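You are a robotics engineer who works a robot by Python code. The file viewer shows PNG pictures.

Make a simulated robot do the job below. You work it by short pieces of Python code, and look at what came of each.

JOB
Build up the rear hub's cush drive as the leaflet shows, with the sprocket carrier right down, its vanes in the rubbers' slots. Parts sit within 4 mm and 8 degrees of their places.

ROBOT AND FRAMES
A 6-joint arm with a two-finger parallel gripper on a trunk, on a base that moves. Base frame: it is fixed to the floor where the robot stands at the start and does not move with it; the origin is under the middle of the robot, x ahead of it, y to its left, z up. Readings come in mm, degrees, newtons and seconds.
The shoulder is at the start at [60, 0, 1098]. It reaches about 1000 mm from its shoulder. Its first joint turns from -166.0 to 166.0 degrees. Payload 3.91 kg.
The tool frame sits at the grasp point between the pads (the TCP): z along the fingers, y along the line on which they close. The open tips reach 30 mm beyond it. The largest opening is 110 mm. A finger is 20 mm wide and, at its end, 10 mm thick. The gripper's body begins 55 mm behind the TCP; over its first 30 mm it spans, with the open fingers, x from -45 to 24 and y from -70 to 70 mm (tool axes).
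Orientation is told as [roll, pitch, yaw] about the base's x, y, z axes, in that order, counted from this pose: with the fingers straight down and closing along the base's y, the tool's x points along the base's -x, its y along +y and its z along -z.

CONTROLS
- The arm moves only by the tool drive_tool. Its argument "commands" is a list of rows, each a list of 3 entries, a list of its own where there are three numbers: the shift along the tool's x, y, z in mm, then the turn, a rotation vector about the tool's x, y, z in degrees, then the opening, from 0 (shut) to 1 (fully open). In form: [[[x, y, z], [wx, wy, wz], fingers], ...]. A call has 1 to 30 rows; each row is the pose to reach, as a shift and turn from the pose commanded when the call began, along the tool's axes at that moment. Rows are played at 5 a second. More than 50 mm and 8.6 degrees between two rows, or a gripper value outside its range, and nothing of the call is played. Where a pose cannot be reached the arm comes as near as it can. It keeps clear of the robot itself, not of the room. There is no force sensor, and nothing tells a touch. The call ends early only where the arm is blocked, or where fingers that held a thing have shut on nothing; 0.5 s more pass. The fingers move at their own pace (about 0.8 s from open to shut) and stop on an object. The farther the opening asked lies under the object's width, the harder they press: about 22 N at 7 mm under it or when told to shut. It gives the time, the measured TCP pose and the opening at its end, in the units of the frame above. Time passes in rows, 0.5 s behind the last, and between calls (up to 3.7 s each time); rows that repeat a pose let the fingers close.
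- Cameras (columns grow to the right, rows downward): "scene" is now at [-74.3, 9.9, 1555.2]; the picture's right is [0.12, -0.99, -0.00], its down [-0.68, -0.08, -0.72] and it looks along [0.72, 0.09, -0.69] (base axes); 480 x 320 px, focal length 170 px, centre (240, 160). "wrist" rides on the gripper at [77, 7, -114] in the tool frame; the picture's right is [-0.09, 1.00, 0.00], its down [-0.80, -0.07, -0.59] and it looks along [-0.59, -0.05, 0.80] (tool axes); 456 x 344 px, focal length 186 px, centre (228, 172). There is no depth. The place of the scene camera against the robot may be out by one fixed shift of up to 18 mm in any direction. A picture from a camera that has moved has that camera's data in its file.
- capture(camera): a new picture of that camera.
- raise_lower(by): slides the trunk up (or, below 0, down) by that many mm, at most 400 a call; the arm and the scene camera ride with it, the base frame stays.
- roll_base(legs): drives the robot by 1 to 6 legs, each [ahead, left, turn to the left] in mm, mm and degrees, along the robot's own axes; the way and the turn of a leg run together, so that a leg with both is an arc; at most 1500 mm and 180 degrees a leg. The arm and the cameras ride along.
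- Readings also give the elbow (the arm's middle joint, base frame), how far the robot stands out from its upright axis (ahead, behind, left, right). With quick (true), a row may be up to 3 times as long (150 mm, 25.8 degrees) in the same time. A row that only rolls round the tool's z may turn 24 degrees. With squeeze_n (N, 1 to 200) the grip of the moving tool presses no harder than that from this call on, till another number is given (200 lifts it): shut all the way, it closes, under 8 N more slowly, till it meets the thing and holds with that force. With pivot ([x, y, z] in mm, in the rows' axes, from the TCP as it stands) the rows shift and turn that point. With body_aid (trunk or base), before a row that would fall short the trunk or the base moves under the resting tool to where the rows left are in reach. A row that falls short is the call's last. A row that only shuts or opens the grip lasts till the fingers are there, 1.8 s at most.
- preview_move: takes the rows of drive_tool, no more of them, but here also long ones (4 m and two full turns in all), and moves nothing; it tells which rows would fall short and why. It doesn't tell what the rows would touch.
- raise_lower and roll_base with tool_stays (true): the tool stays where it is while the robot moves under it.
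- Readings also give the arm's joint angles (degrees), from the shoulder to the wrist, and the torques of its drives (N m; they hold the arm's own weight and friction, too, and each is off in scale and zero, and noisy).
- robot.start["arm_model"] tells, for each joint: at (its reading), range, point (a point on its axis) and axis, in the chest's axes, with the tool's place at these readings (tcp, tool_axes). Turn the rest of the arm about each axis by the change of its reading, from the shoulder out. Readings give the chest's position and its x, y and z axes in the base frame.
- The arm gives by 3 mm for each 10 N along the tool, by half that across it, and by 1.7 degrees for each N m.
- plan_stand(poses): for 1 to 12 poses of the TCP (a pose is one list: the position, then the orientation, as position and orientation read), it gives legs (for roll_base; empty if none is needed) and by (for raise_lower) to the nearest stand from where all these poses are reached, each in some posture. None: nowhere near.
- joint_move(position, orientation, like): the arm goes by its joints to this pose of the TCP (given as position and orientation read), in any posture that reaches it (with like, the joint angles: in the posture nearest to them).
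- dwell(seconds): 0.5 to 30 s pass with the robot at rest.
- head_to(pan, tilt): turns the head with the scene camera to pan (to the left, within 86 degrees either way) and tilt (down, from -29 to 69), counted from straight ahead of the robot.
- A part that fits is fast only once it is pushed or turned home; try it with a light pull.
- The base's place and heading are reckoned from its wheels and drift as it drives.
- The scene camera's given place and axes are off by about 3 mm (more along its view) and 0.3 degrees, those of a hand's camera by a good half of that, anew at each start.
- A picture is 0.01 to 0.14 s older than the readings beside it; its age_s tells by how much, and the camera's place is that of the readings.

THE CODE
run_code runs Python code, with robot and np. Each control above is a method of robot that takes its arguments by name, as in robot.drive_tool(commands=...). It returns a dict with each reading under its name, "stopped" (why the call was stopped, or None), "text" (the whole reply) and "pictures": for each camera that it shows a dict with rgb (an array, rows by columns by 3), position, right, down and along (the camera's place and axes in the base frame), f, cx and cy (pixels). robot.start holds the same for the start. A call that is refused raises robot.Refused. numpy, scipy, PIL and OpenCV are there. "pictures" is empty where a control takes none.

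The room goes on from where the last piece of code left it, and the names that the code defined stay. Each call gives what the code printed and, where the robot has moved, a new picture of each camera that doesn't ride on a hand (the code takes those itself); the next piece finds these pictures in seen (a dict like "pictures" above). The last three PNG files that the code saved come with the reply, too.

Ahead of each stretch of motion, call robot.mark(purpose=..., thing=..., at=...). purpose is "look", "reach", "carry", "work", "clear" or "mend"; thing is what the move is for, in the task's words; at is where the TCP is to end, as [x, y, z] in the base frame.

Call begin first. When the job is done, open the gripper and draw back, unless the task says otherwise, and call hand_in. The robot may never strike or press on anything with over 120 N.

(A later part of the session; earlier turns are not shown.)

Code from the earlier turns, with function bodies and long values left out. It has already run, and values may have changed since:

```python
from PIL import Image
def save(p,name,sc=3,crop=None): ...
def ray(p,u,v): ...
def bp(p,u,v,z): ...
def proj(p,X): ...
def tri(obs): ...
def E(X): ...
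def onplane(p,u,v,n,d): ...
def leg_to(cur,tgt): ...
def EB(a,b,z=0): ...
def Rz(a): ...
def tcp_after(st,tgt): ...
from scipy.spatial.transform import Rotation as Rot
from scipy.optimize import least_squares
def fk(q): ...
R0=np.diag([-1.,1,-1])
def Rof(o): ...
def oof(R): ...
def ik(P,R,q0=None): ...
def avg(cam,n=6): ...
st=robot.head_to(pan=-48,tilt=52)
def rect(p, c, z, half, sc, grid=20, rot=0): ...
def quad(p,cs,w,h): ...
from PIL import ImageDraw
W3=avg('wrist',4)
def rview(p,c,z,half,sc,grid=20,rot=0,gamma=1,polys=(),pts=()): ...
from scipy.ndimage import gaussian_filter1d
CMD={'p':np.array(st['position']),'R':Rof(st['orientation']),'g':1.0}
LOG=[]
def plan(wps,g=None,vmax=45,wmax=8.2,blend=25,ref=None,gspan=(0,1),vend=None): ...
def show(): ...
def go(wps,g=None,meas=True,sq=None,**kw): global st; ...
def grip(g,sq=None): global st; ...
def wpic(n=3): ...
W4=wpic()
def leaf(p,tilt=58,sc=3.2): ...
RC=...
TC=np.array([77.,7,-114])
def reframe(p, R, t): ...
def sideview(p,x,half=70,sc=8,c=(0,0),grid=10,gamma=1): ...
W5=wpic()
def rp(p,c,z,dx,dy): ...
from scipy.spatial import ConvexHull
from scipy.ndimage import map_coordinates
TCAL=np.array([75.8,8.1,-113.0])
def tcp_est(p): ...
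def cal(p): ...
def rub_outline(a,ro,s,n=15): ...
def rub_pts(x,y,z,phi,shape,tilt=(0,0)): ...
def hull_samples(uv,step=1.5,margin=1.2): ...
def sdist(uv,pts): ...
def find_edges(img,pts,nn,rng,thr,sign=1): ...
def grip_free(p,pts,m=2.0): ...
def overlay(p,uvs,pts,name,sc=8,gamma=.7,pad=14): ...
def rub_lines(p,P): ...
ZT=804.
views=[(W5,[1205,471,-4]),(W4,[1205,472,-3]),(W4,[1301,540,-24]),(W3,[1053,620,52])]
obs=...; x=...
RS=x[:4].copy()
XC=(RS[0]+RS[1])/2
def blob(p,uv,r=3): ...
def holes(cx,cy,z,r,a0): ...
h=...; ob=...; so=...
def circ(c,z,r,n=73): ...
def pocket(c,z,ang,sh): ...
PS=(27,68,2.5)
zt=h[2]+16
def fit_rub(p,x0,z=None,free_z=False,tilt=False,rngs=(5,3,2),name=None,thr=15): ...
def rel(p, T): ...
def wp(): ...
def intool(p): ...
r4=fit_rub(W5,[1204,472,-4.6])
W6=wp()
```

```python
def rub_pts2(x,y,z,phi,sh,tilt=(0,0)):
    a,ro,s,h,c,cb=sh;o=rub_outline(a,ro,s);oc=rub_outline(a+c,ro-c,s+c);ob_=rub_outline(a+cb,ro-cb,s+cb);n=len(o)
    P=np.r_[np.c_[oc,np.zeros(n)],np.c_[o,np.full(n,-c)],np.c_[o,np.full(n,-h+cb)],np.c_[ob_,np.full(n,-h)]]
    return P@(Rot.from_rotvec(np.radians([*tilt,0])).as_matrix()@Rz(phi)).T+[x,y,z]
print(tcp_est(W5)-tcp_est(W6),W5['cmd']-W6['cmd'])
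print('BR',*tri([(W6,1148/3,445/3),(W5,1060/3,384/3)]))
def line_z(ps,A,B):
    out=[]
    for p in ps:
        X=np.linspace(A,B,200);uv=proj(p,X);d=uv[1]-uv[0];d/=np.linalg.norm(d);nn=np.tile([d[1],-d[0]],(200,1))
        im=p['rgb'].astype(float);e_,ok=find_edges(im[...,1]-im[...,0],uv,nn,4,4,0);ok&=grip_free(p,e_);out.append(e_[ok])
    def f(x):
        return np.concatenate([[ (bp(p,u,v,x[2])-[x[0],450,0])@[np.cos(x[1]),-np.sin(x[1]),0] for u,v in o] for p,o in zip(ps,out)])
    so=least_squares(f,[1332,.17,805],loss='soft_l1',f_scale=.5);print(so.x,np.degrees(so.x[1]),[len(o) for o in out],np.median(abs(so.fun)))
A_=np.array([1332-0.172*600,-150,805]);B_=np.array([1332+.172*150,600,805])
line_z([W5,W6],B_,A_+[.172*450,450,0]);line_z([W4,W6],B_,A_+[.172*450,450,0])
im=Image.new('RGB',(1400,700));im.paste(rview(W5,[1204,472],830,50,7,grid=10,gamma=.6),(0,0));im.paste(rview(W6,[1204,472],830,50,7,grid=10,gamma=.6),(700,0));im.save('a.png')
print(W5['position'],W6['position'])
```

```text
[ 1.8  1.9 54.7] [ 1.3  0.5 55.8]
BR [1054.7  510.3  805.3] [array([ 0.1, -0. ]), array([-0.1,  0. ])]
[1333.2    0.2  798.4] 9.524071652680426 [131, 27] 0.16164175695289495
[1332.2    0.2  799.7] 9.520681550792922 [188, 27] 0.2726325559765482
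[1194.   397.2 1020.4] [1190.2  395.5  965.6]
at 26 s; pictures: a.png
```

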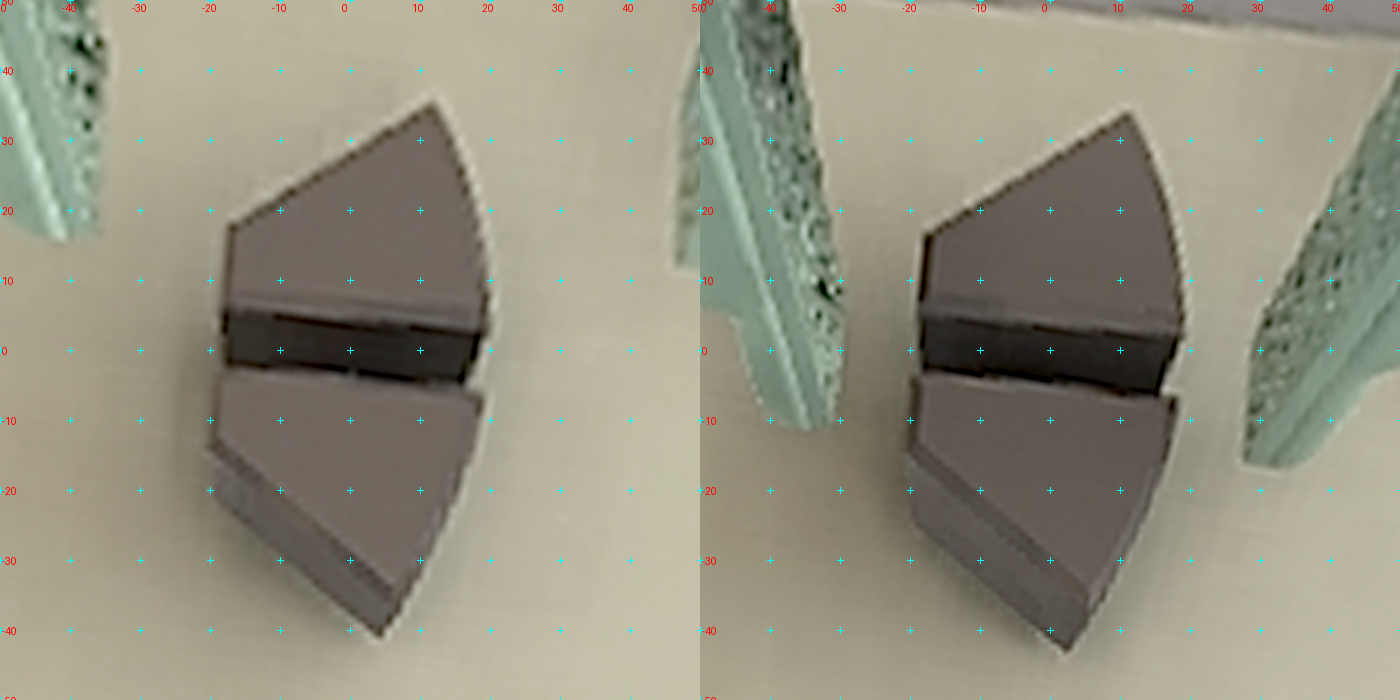

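```python
ZT=802.
def go_then(wps,gend,**kw):
    # path, then one row that only works the grip
    global st
    sq=kw.pop('sq',None)
    rows,Xs,Rq=plan(wps,kw.pop('g',None),ref=(CMD['p'],CMD['R']),**kw)
    rows.append([rows[-1][0],rows[-1][1],float(gend)])
    st=robot.drive_tool(commands=rows,**({} if sq is None else {'squeeze_n':sq}))
    CMD.update(p=Xs[-1],R=Rq[-1],g=gend);LOG.append((dict(CMD),{k:v for k,v in st.items() if k!='pictures'}));print(len(rows),'rows',end=' ');show()
go_then([(CMD['p']+[0,0.8,-3],W6['cmdyaw'])],0)
W7=wp();fit_rub(W7,[1204,472,-4.6],free_z=True,name='a.png')
ih=fit_rub(intool(W7),[0,0,-90],z=-21,free_z=True,tilt=True)
save(W7,'w.png',3)
```

```text
2 rows t 26.6 p [1203.8, 472.0, 848.7] o [0.1, -0.2, 85.2] w 39.1 q [66.7, 57.4, 0.0, 85.4, -0.1, 37.0, 51.4] tq [-0.32, -16.67, -0.42, -3.91, -0.68, -0.23, -0.21] stop None
est-cmd [0.4 1.  2.9] [ 0.1 -0.2 -0.2]
rub [1204.1  471.2  829.4   -4.4    0.     0. ] 75 0.17
rub [  0.1  -0.2 -19.6 -89.8   0.1  -0.5] 76 0.17
at 27 s; pictures: scene, a.png, w.png
```

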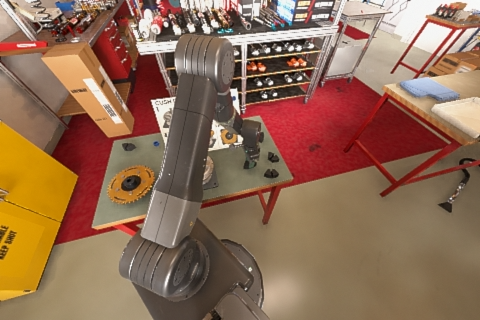

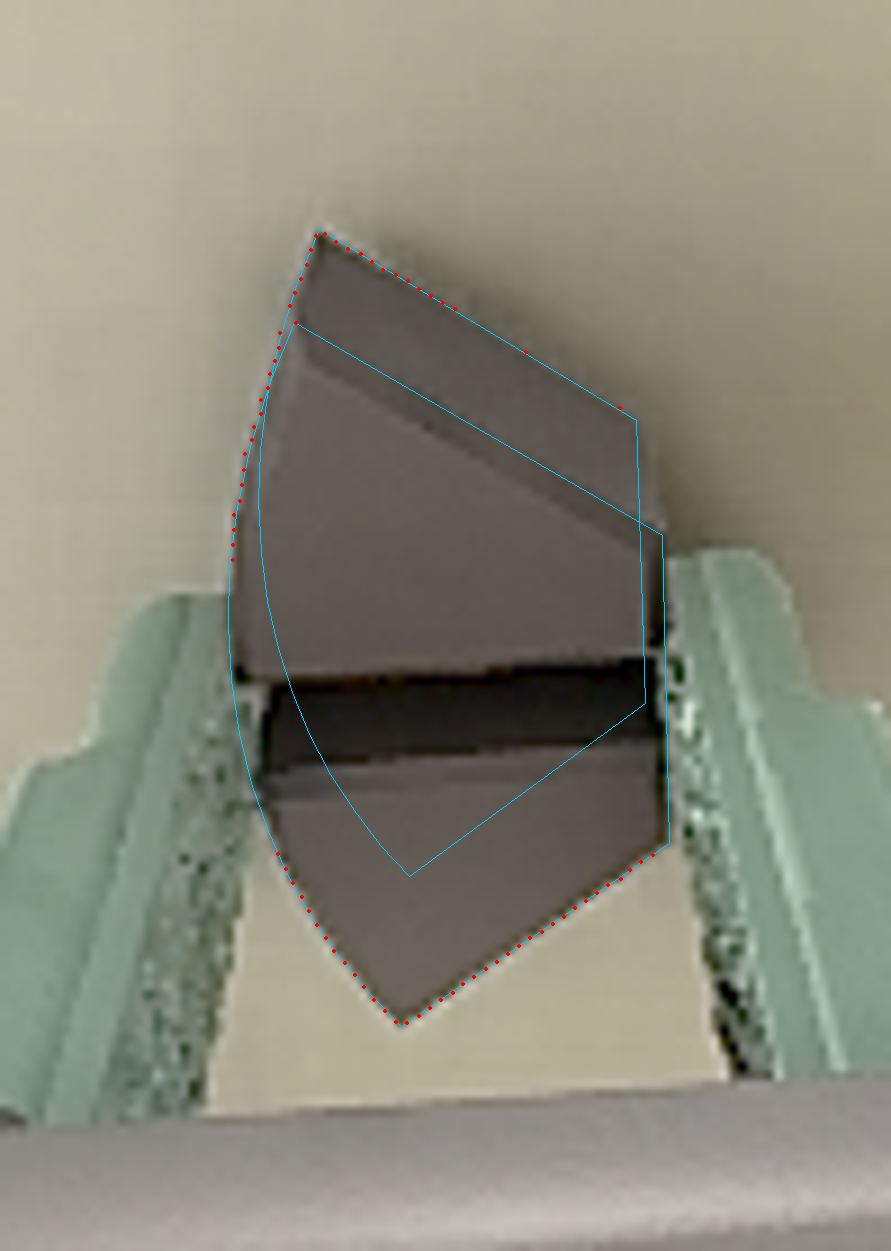

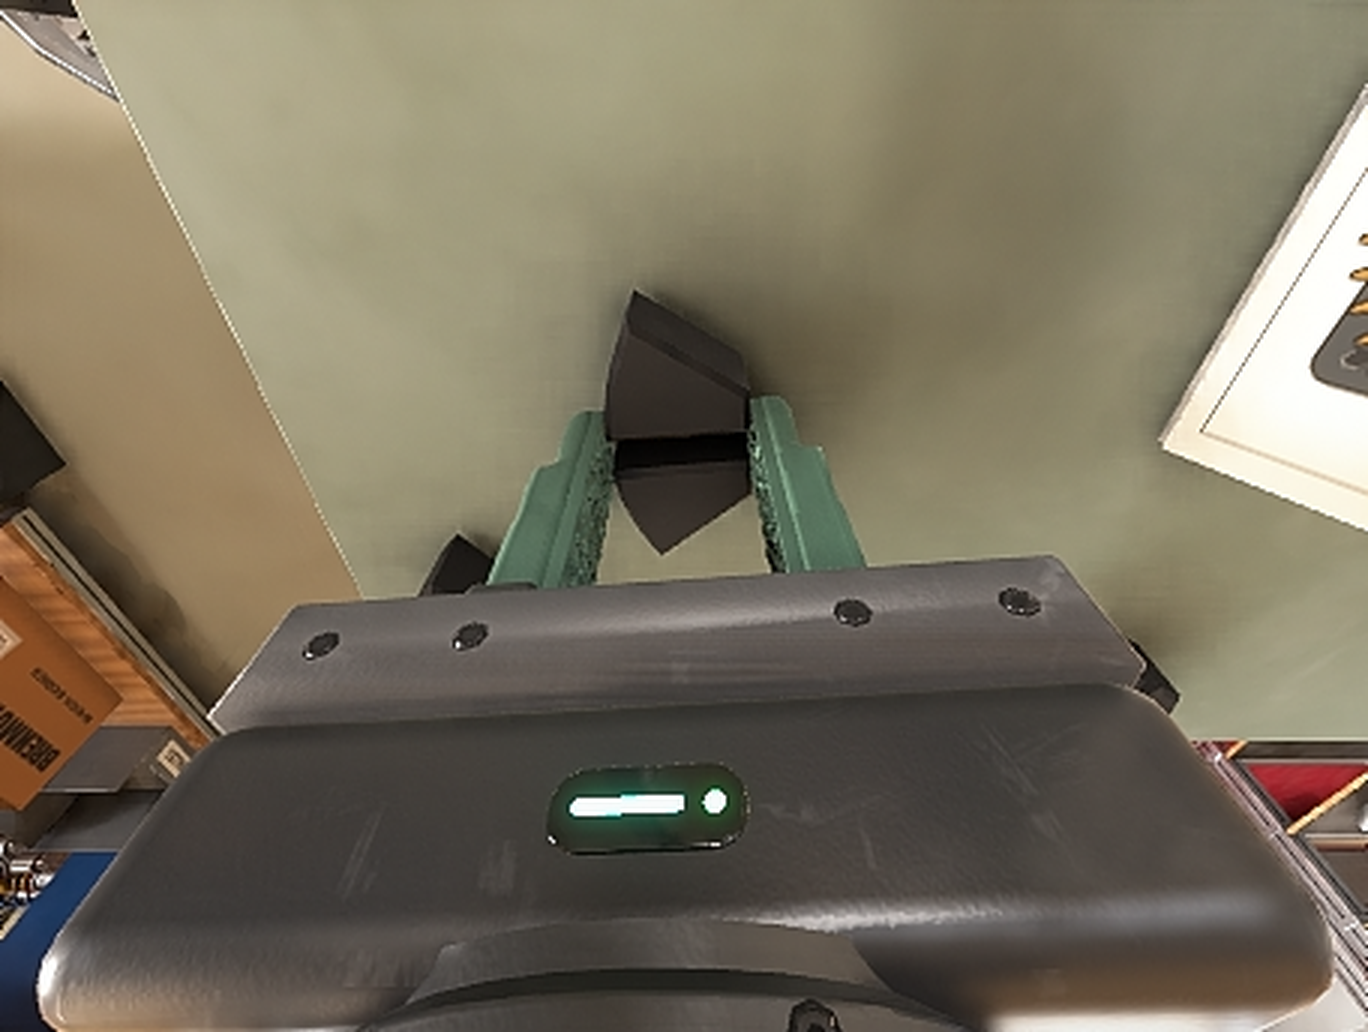

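```python
OFF=np.array([0.5,1.0,2.8])
HC=np.array([1149.5,208.5]);PA=26.5;RG=48.5
def pk(k,z):
    a=np.radians(PA+72*k);return np.array([HC[0]+RG*np.cos(a),HC[1]+RG*np.sin(a),z])
robot.mark(purpose='carry',thing='first rubber into its hub pocket',at=pk(0,925).tolist())
c=CMD['p'].copy()
go([(c+[0,0,60],85.3),(c+[-3,-70,134],95),(pk(0,975)-OFF,PA+90)],meas=False)
W8=wp();save(W8,'w.png',3)
ih=fit_rub(intool(W8),[0,0,-90],z=-19.6,free_z=True,tilt=True)
```

```text
10 rows t 29.2 p [1191.7, 229.4, 974.6] o [0.1, -0.3, 116.3] w 39.1 q [38.2, 31.4, 0.0, 109.6, -0.2, 38.7, 49.0] tq [0.64, -9.21, -0.54, -4.53, -0.74, -0.02, -0.21] stop None
['head pan, tilt: [-48.0, 52.0]']
est-cmd [-0.6 -0.   2.6] [ 0.1 -0.3 -0.2]
rub [ -0.4   0.2 -17.7 -89.7  -3.1   2.5] 97 0.58
at 29 s; pictures: scene, w.png
```

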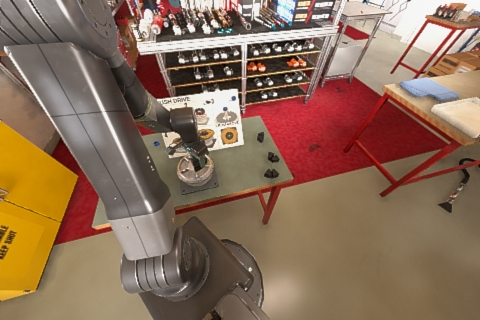

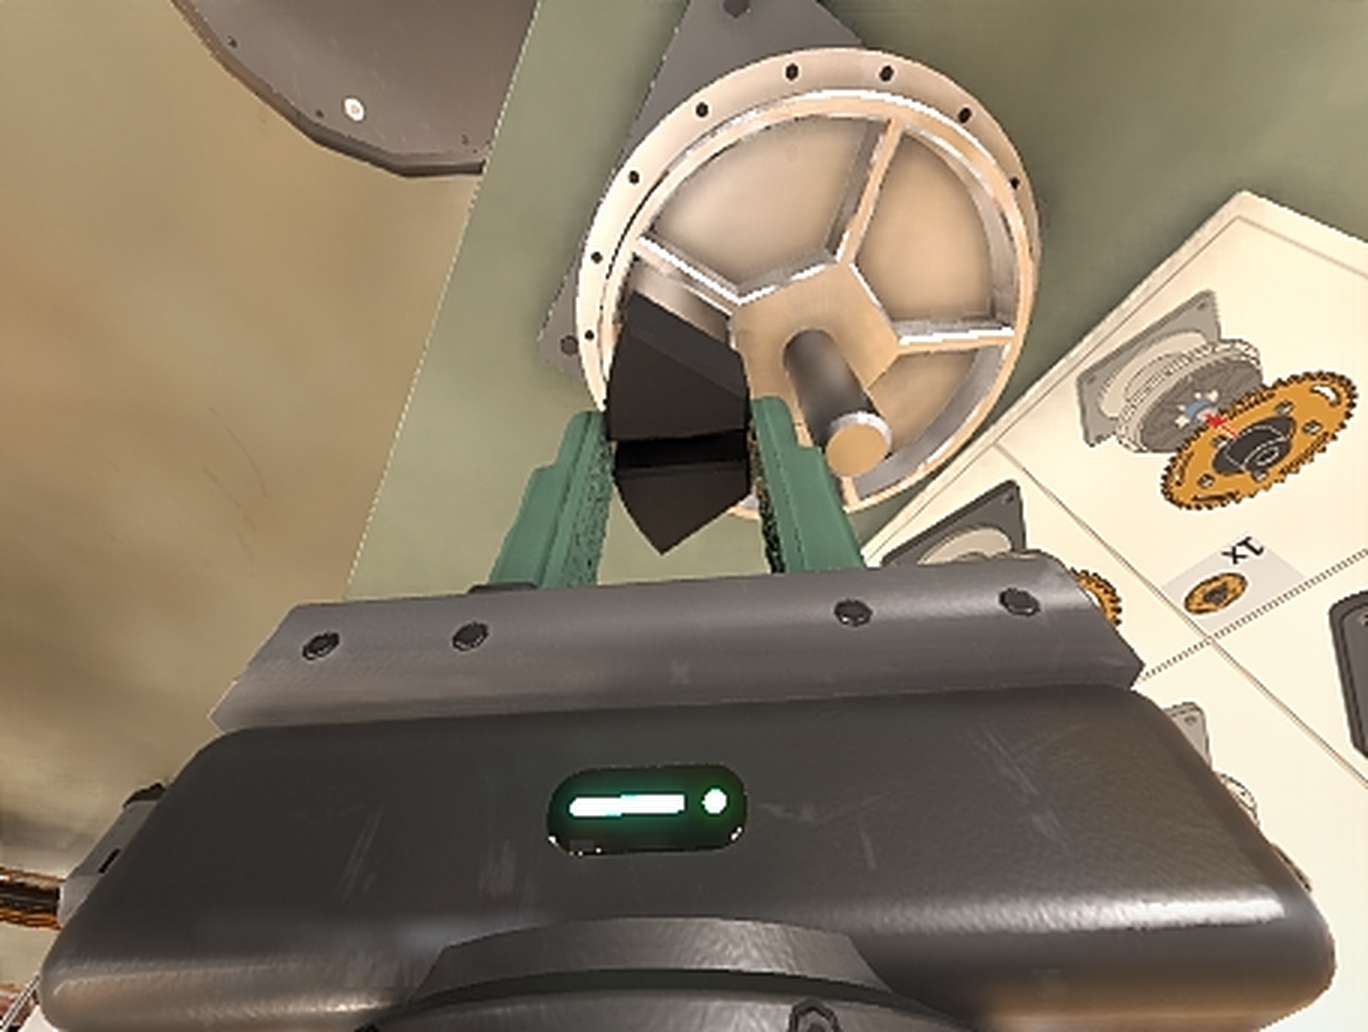

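```python
def hole_obs(p,h,r=3):
    o=[]
    for k,uv in enumerate(proj(p,holes(*h))):
        # skip holes hidden by the drum
        X=holes(*h)[k];d=p['position']-X;Y=X+d*(22/d[2])
        if np.hypot(Y[0]-h[0],Y[1]-h[1])<76.5: continue
        if not grip_free(p,uv[None],4)[0]: continue
        b=blob(p,uv,r)
        if b is not None: o.append((k,b))
    return o
print(proj(W8,holes(*h))*3)
def pert(p,d):
    R=Rot.from_rotvec(np.radians(d[3:])).as_matrix()
    return reframe(p,R@np.c_[p['right'],p['down'],p['along']],p['position']+d[:3])
man=[(588,335),(596,257),(633,177),(701,109),(792,72),(885,73),(964,115),(1014,183)]
P_=proj(W8,holes(*h))
o8=[(int(np.argmin(np.linalg.norm(P_-np.array(m)/3,axis=1))),blob(W8,np.array(m)/3,3)) for m in man]
HV=[(W3,[(k,uv) for p,k,uv in ob if p is W3]),(W4,[(k,uv) for p,k,uv in ob if p is W4]),(W8,o8)]
def hub_ba():
    def f(x):
        r_=[]
        for i,(p,o) in enumerate(HV):
            d=x[5+6*i:11+6*i];q=pert(p,d);Hh=holes(*x[:5])
            r_+=[(proj(q,Hh[k])-uv)/.2 for k,uv in o]+[d[:3]/.9,d[3:]/.2]
        return np.concatenate(r_)
    so=least_squares(f,np.r_[h,np.zeros(6*len(HV))],loss='soft_l1');print(np.round(so.x[:5],2).tolist(),so.x[5:].reshape(-1,6),np.std(so.fun),np.sqrt(np.diag(np.linalg.inv(so.jac.T@so.jac)))[:5]);return so.x
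xx=hub_ba();h=xx[:5];Q8=pert(W8,xx[-6:])
PS=(27,68.5,2.5);zt=h[2]+20
L=[proj(Q8,pocket(h,z,26.5+72*k,PS)) for k in range(5) for z in (zt,zt-20)]+[proj(Q8,circ(h,zt,75)),proj(Q8,circ(h,zt,10)),proj(Q8,circ(h,zt+62,8.5))]
overlay(Q8,L,[o[1] for o in o8],'a.png',8,gamma=1.5,pad=18)
```

```text
[[ 597.7  249.3]
 [ 590.4  328.6]
 [ 608.1  396.7]
 [ 644.2  449.2]
 [ 692.7  484.5]
 [ 748.9  502.4]
 [ 809.2  503.2]
 [ 870.2  486.7]
 [ 928.2  452.8]
 [ 978.6  401.9]
 [1015.4  335. ]
 [1030.8  256.5]
 [1016.9  175.1]
 [ 968.9  104.9]
 [ 890.2   62.7]
 [ 795.1   60.8]
 [ 704.2   99.8]
 [ 635.5  168.2]]
[1149.39, 209.13, 874.13, 81.63, 0.4] [[-0.1  0.2 -0.1  0.2 -0.   0. ]
 [ 0.1  0.2 -0.1  0.1 -0.   0.1]
 [ 0.  -0.5  0.3 -0.  -0.1 -0.1]] 1.069660692332251 [0.9 1.  2.2 0.5 0.1]
at 29 s; pictures: a.png
```

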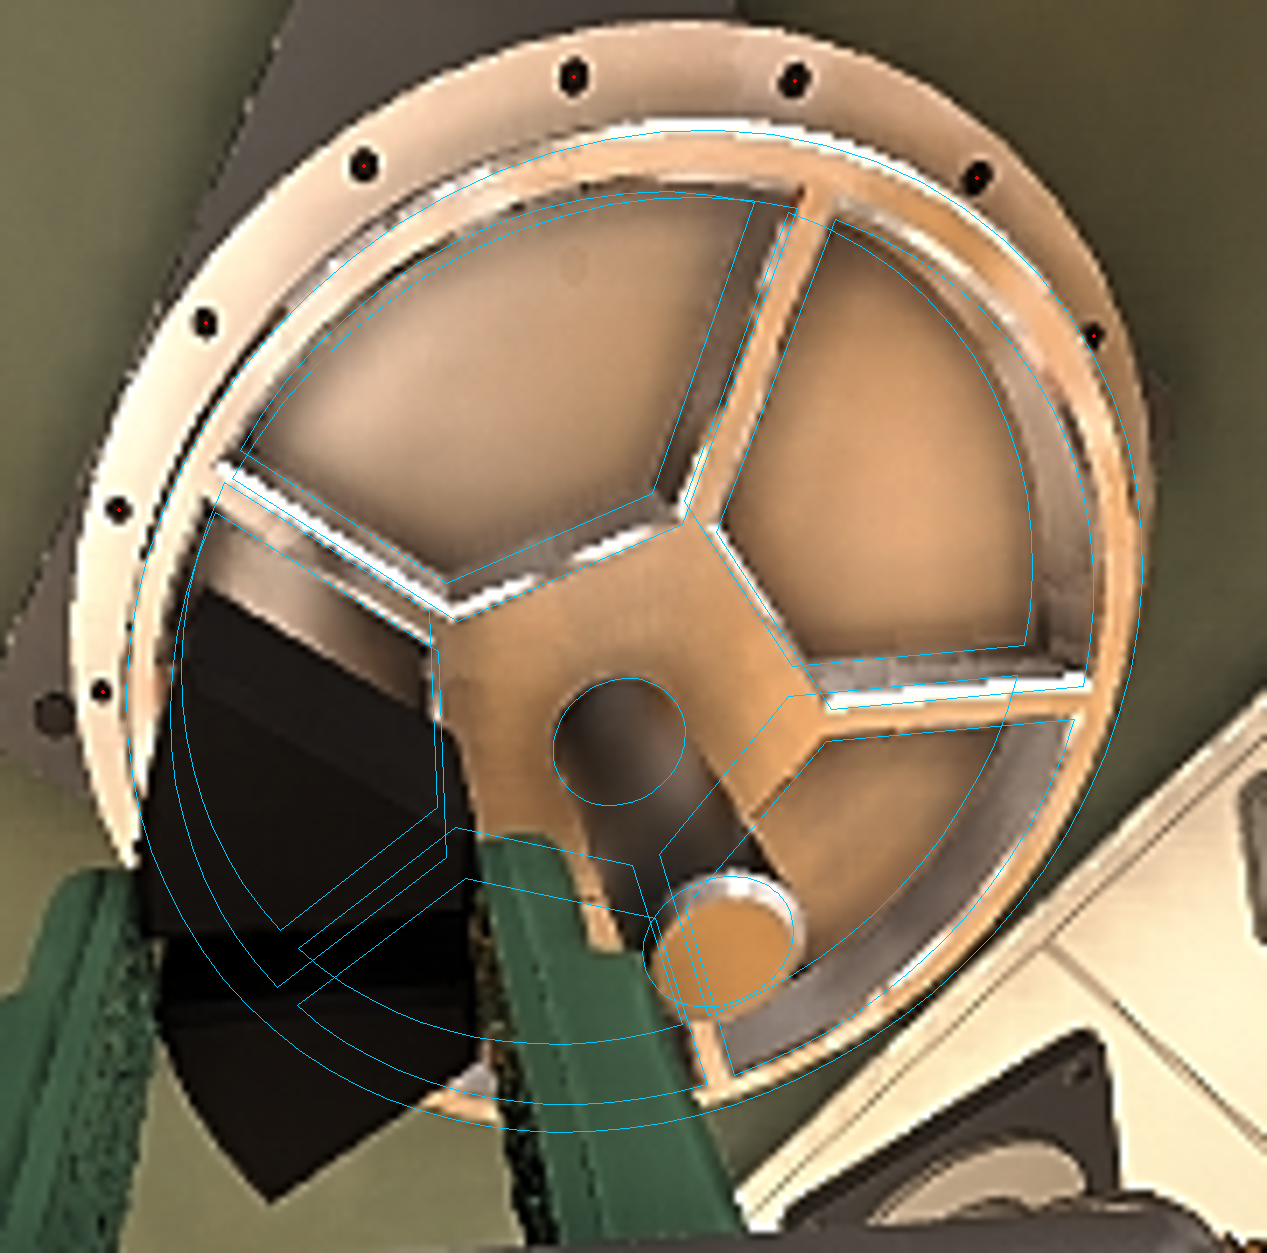

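```python
al=np.vstack(L);lo=np.maximum(al.min(0)-18,0).astype(int)
U=lambda pts:np.array(pts)/8+lo
def polar(p,uvs,z):
    X=np.array([bp(p,u,v,z) for u,v in uvs])[:,:2]-h[:2];return X
def f(x):
    zt,zf,a,ro,s,ang,rd=x;r_=[]
    def side(X,k,sg):
        A=np.radians(ang+72*k+sg*36);return sg*(X@[np.sin(A),-np.cos(A)])-s
    def inner(X,k):
        A=np.radians(ang+72*k);return X@[np.cos(A),np.sin(A)]-a
    r_+=[side(polar(Q8,U([(757,193),(655,490)]),zf),4,-1),inner(polar(Q8,U([(655,490),(447,580)]),zf),4),side(polar(Q8,U([(447,580)]),zf),4,1)]
    r_+=[side(polar(Q8,U([(1038,640),(800,661)]),zf),3,-1)]
    r_+=[np.linalg.norm(polar(Q8,U([(1038,640),(1041,560),(1023,440),(983,350),(1008,735),(940,860),(810,965),(757,193)]),zf),axis=1)-ro]
    r_+=[inner(polar(Q8,U([(828,738),(750,820)]),zt),2),side(polar(Q8,U([(828,738),(900,731),(1060,715)]),zt),2,1),side(polar(Q8,U([(722,522),(838,215)]),zt),3,1),inner(polar(Q8,U([(722,522),(797,657)]),zt),3)]
    r_+=[np.linalg.norm(polar(Q8,U([(800,1065),(1000,913),(1110,725),(460,1117)]),zt),axis=1)-rd]
    return np.concatenate(r_)
so=least_squares(f,[892,874,27,69,2.5,26.5,75]);print(np.round(so.x,2).tolist(),so.fun)
zt,zf=so.x[:2];PS=tuple(so.x[2:5]);PA=so.x[5]
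im=rview(Q8,h,zt,95,6.5,gamma=1.4);d=ImageDraw.Draw(im)
for P in [pocket(h,zt,PA+72*k,PS) for k in range(5)]+[circ(h,zt,so.x[6]),circ(h,zt,10)]:
    d.line([(im.width/2+(X[0]-h[0])*6.5,im.width/2-(X[1]-h[1])*6.5) for X in P],fill=(0,200,255))
im.save('a.png')
# axle top height
for z in (954,956,958,960): print(z,polar(Q8,U([(722,958)]),z))
```

```text
[841.52, 811.26, 25.61, 71.92, 1.88, 25.96, 73.89] [ 1.5  2.8  1.2  1.7 -4.5 -1.4 -1.5  0.8  0.2  0.2  0.2  0.1  0.7 -1.6
 -0.6  0.2 -1.8  1.8  1.7  1.2 -1.5 -0.   0.1 -1.4 -3.1 -1.7  0.8  3.9]
954 [[14.8 -7.2]]
956 [[15.6 -7.9]]
958 [[16.4 -8.6]]
960 [[17.2 -9.3]]
at 29 s; pictures: a.png
```

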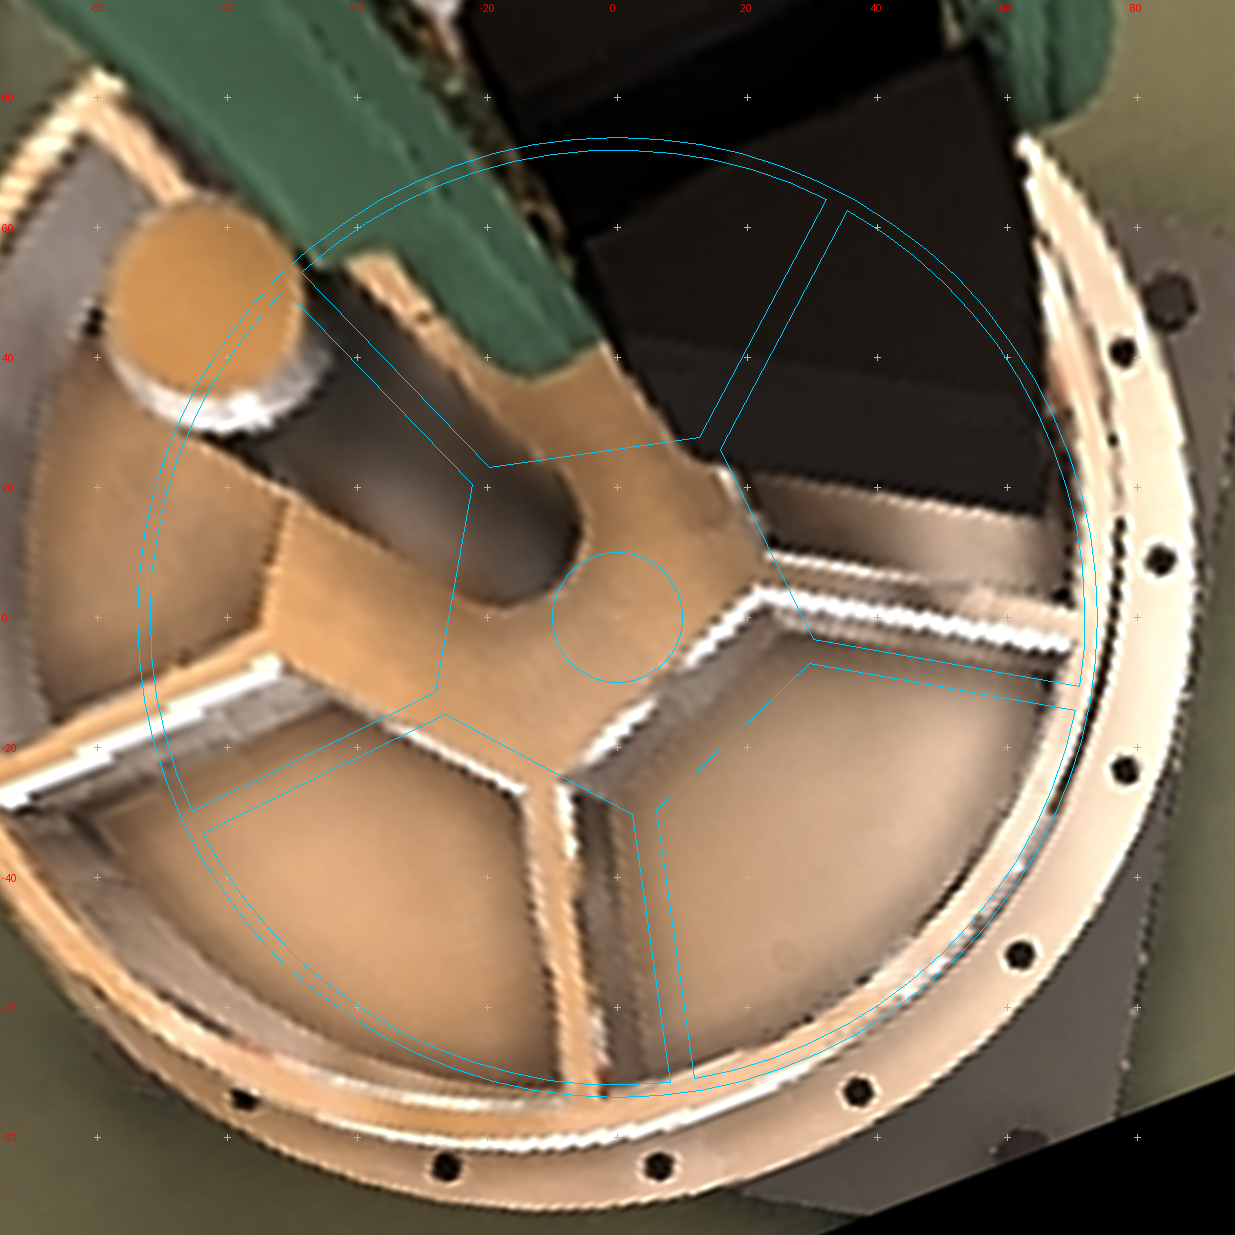

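```python
U=lambda pts:np.array(pts)/7+lo
so=least_squares(f,[892,874,27,69,2.5,26.5,75]);print(np.round(so.x,2).tolist(),so.fun)
zt,zf=so.x[:2];PS=tuple(so.x[2:5]);PA=so.x[5]
im=rview(Q8,h,zt,95,6.5,gamma=1.4);d=ImageDraw.Draw(im)
for P in [pocket(h,zt,PA+72*k,PS) for k in range(5)]+[circ(h,zt,so.x[6]),circ(h,zt,10)]:
    d.line([(im.width/2+(X[0]-h[0])*6.5,im.width/2-(X[1]-h[1])*6.5) for X in P],fill=(0,200,255))
im.save('a.png')
for z in (954,956,958,960): print(z,polar(Q8,U([(722,958)]),z))
```

```text
[890.92, 874.77, 27.8, 69.63, 3.18, 26.28, 75.72] [-0.2 -0.5 -0.2 -0.2 -0.2  0.4  0.4  0.5 -0.2 -0.1  0.1  0.2  1.1 -1.4
 -0.1  0.7 -0.4  0.  -0.1 -0.5  0.5  0.2  0.7 -0.6 -0.8 -0.1  0.3  0.6]
954 [[-2.6  2.3]]
956 [[-1.5  1.5]]
958 [[-0.4  0.7]]
960 [[ 0.6 -0.2]]
at 29 s; pictures: a.png
```

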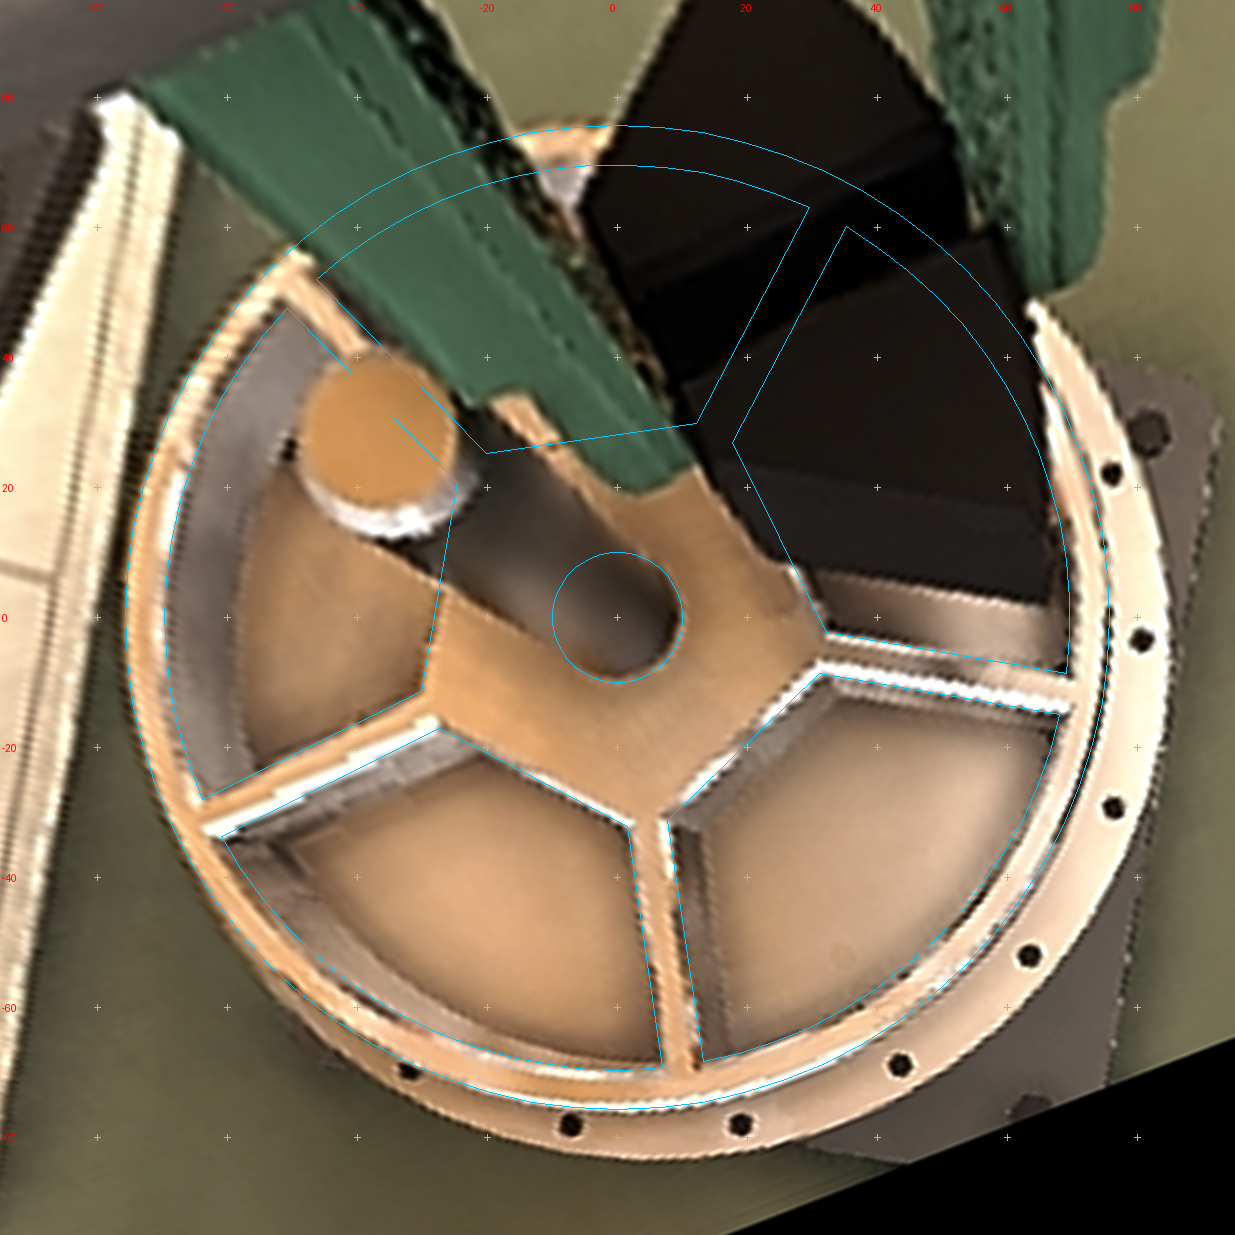

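```python
HC=h[:2].copy();PA=26.35;RG=48.6;ZF=874.8;ZH=891.
def tool_of(q):
    R=np.c_[q['right'],q['down'],q['along']]@RC.T;return q['position']-R@TCAL,R
t_,R_=tool_of(Q8);print(t_,oof(R_),t_-CMD['p'])
off=t_-CMD['p'];yo=oof(R_)[2]-W8['cmdyaw']
go([(pk(0,955)-off,PA+90-yo-.2),(pk(0,922)-off,PA+90-yo-.2)],meas=False,vmax=14,blend=5)
W9=wp();save(W9,'w.png',3)
def loc(p,r=4,name=None):
    o=[(k,b) for k,b in hole_obs(p,h,r) if np.linalg.norm(b-proj(p,holes(*h)[k]))<3.5]
    def f(d):
        q=pert(p,d);return np.concatenate([(proj(q,holes(*h)[k])-uv)/.2 for k,uv in o]+[d[:3]/1.0,d[3:]/.15])
    so=least_squares(f,np.zeros(6),loss='soft_l1');q=pert(p,so.x);t_,R_=tool_of(q)
    print('loc',len(o),'holes',np.round(so.x,2).tolist(),'res',np.abs(so.fun[:-6]).max().round(1),'tcp',t_,oof(R_),'off',t_-p['cmd'])
    p['holes']=o
    if name: overlay(q,[proj(q,pocket(h,ZH,PA+72*k,PS)) for k in range(5)]+[proj(q,circ(h,ZH,75.7)),proj(q,circ(h,ZH,10)),proj(q,circ(h,959,8))],[b for k,b in o],name,6,gamma=.8,pad=22)
    return q,t_,R_
Q9,t_,R_=loc(W9,name='a.png')
ih=fit_rub(intool(W9),[0,0,-90],z=-19.6,free_z=True,rngs=(2,1.5),name='b.png')
```

```text
[1192.   228.5  975. ] [  0.   -0.2 116.3] [-0.4 -0.6  2.8]
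6 rows t 30.6 p [1193.9, 229.3, 927.0] o [-0.2, 0.3, 116.3] w 39.2 q [38.5, 38.3, 0.0, 110.7, 0.0, 31.3, 48.5] tq [1.36, -6.59, -0.27, -3.8, -0.71, -1.49, -0.27] stop None
['head pan, tilt: [-48.0, 52.0]']
est-cmd [ 1.  -2.5  8.4] [-0.2  0.3 -0. ]
loc 7 holes [0.26, -0.09, 0.14, 0.04, -0.04, -0.08] res 0.7 tcp [1194.7  228.8  927.7] [ -0.2   0.3 116.3] off [ 1.4 -2.6  8.5]
rub [ -4.    0.7 -10.9 -90.1  -0.   -0. ] 88 0.39
at 31 s; pictures: scene, w.png, a.png, b.png
```

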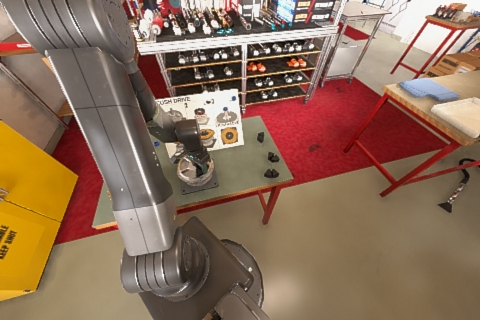

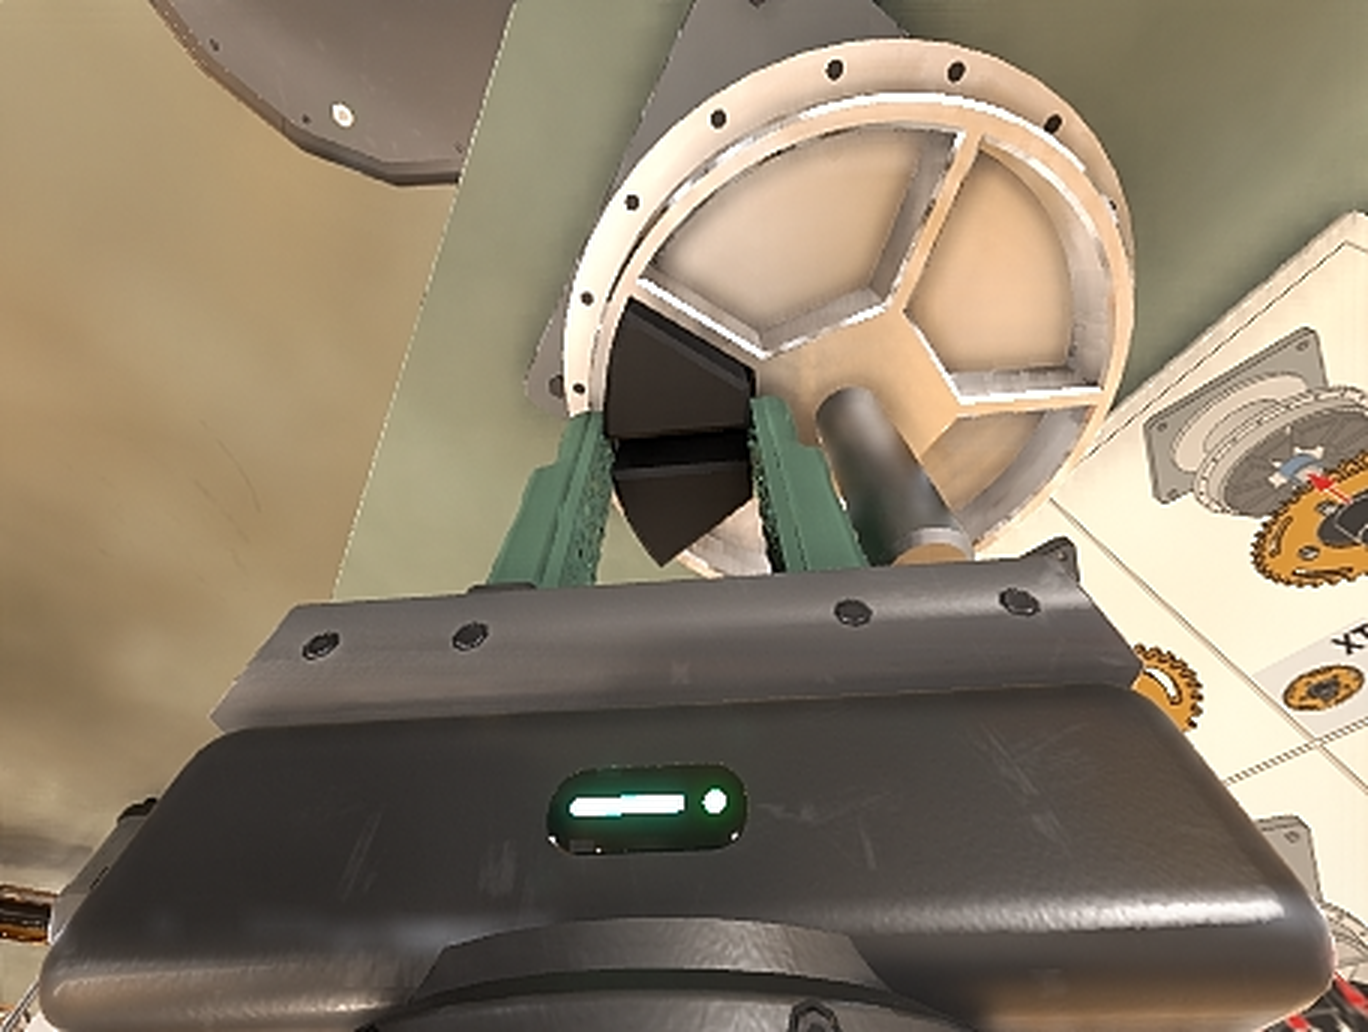

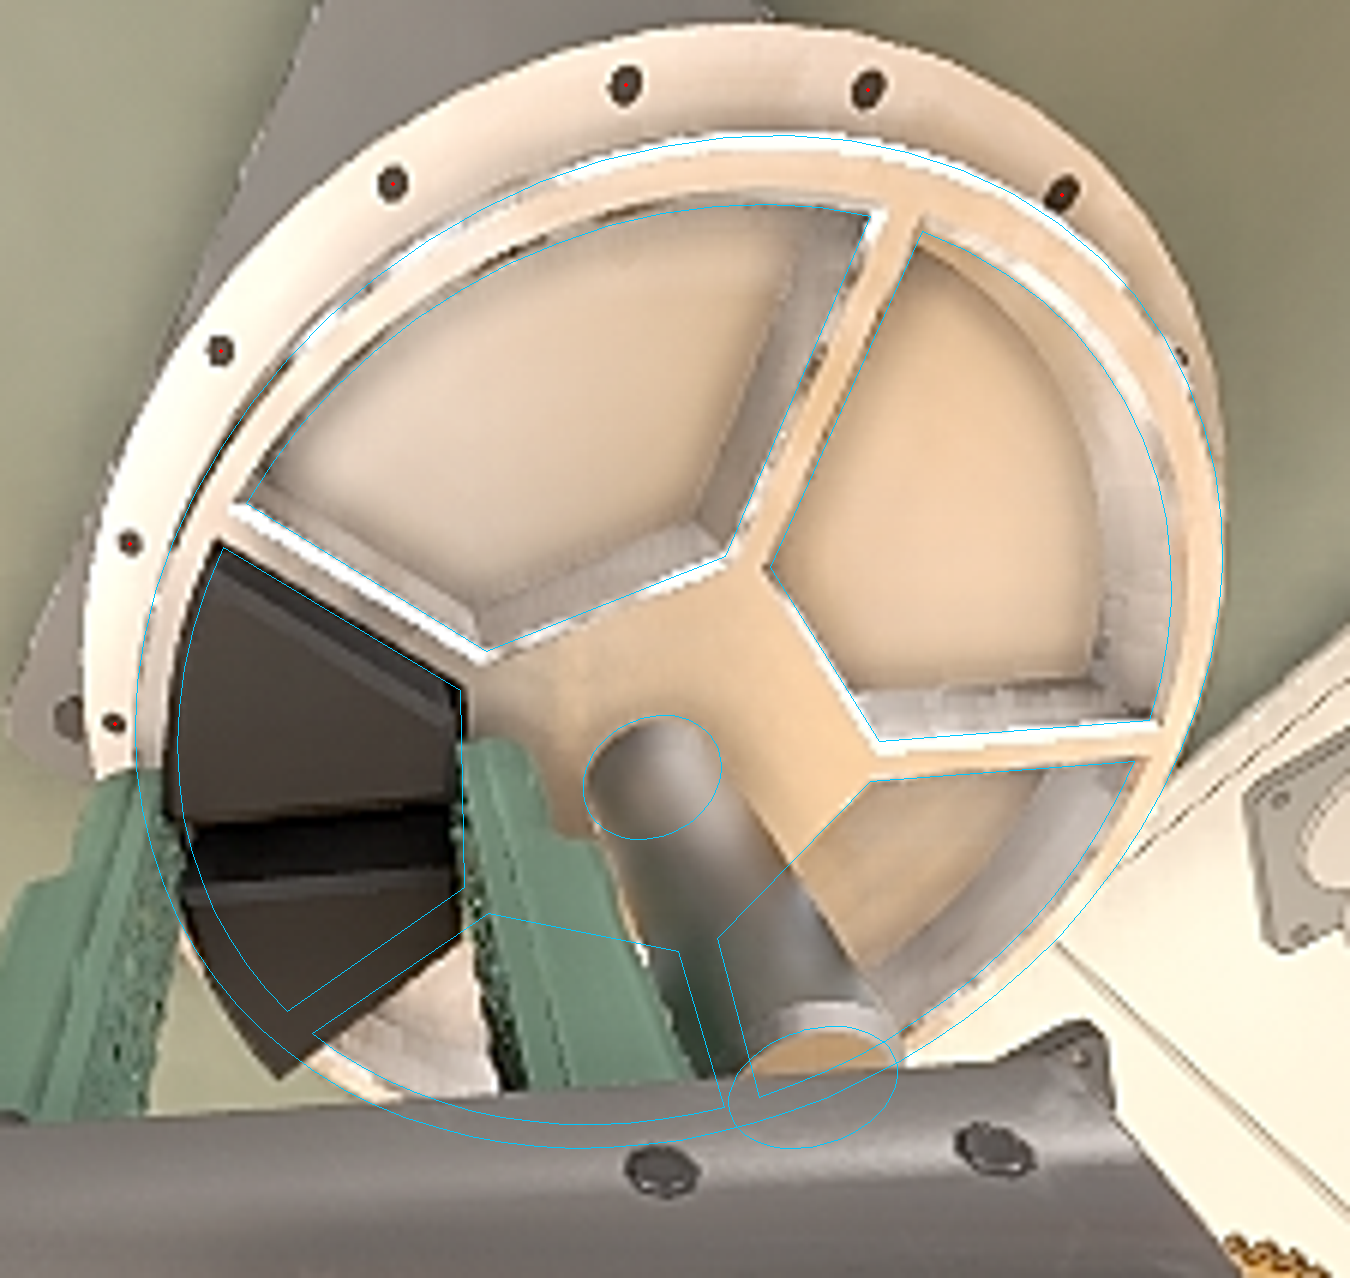

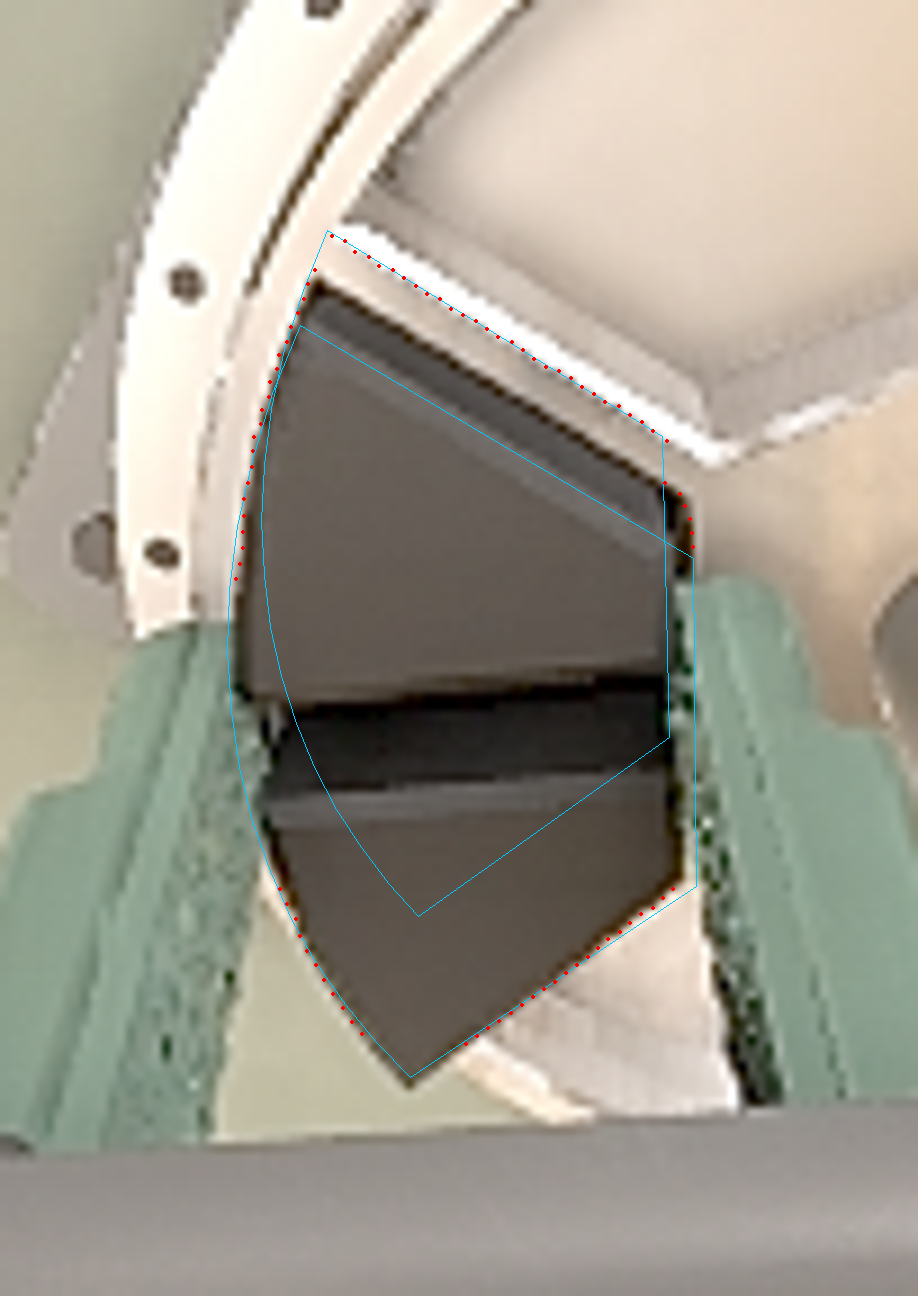

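```python
def zoom(p,box,sc,gamma=1):
    im=Image.fromarray((255*(p['rgb']/255.)**gamma).astype(np.uint8)).crop(box);return im.resize((im.width*sc,im.height*sc),Image.BICUBIC)
def side_by(ims,name):
    im=Image.new('RGB',(sum(i.width for i in ims),max(i.height for i in ims)));x=0
    for i in ims: im.paste(i,(x,0));x+=i.width
    im.save(name)
side_by([zoom(W7,(195,90,260,195),11,.55),zoom(W9,(195,90,260,195),11,.55)],'a.png')
W9b=wp();side_by([zoom(W8,(195,90,260,195),11,.5),zoom(W9b,(195,90,260,195),11,.55)],'b.png')
save(seen['scene'],'c.png',14,(165,130,230,205))
```

```text
est-cmd [ 1.  -2.5  8.4] [-0.2  0.3 -0. ]
at 31 s; pictures: a.png, b.png, c.png
```

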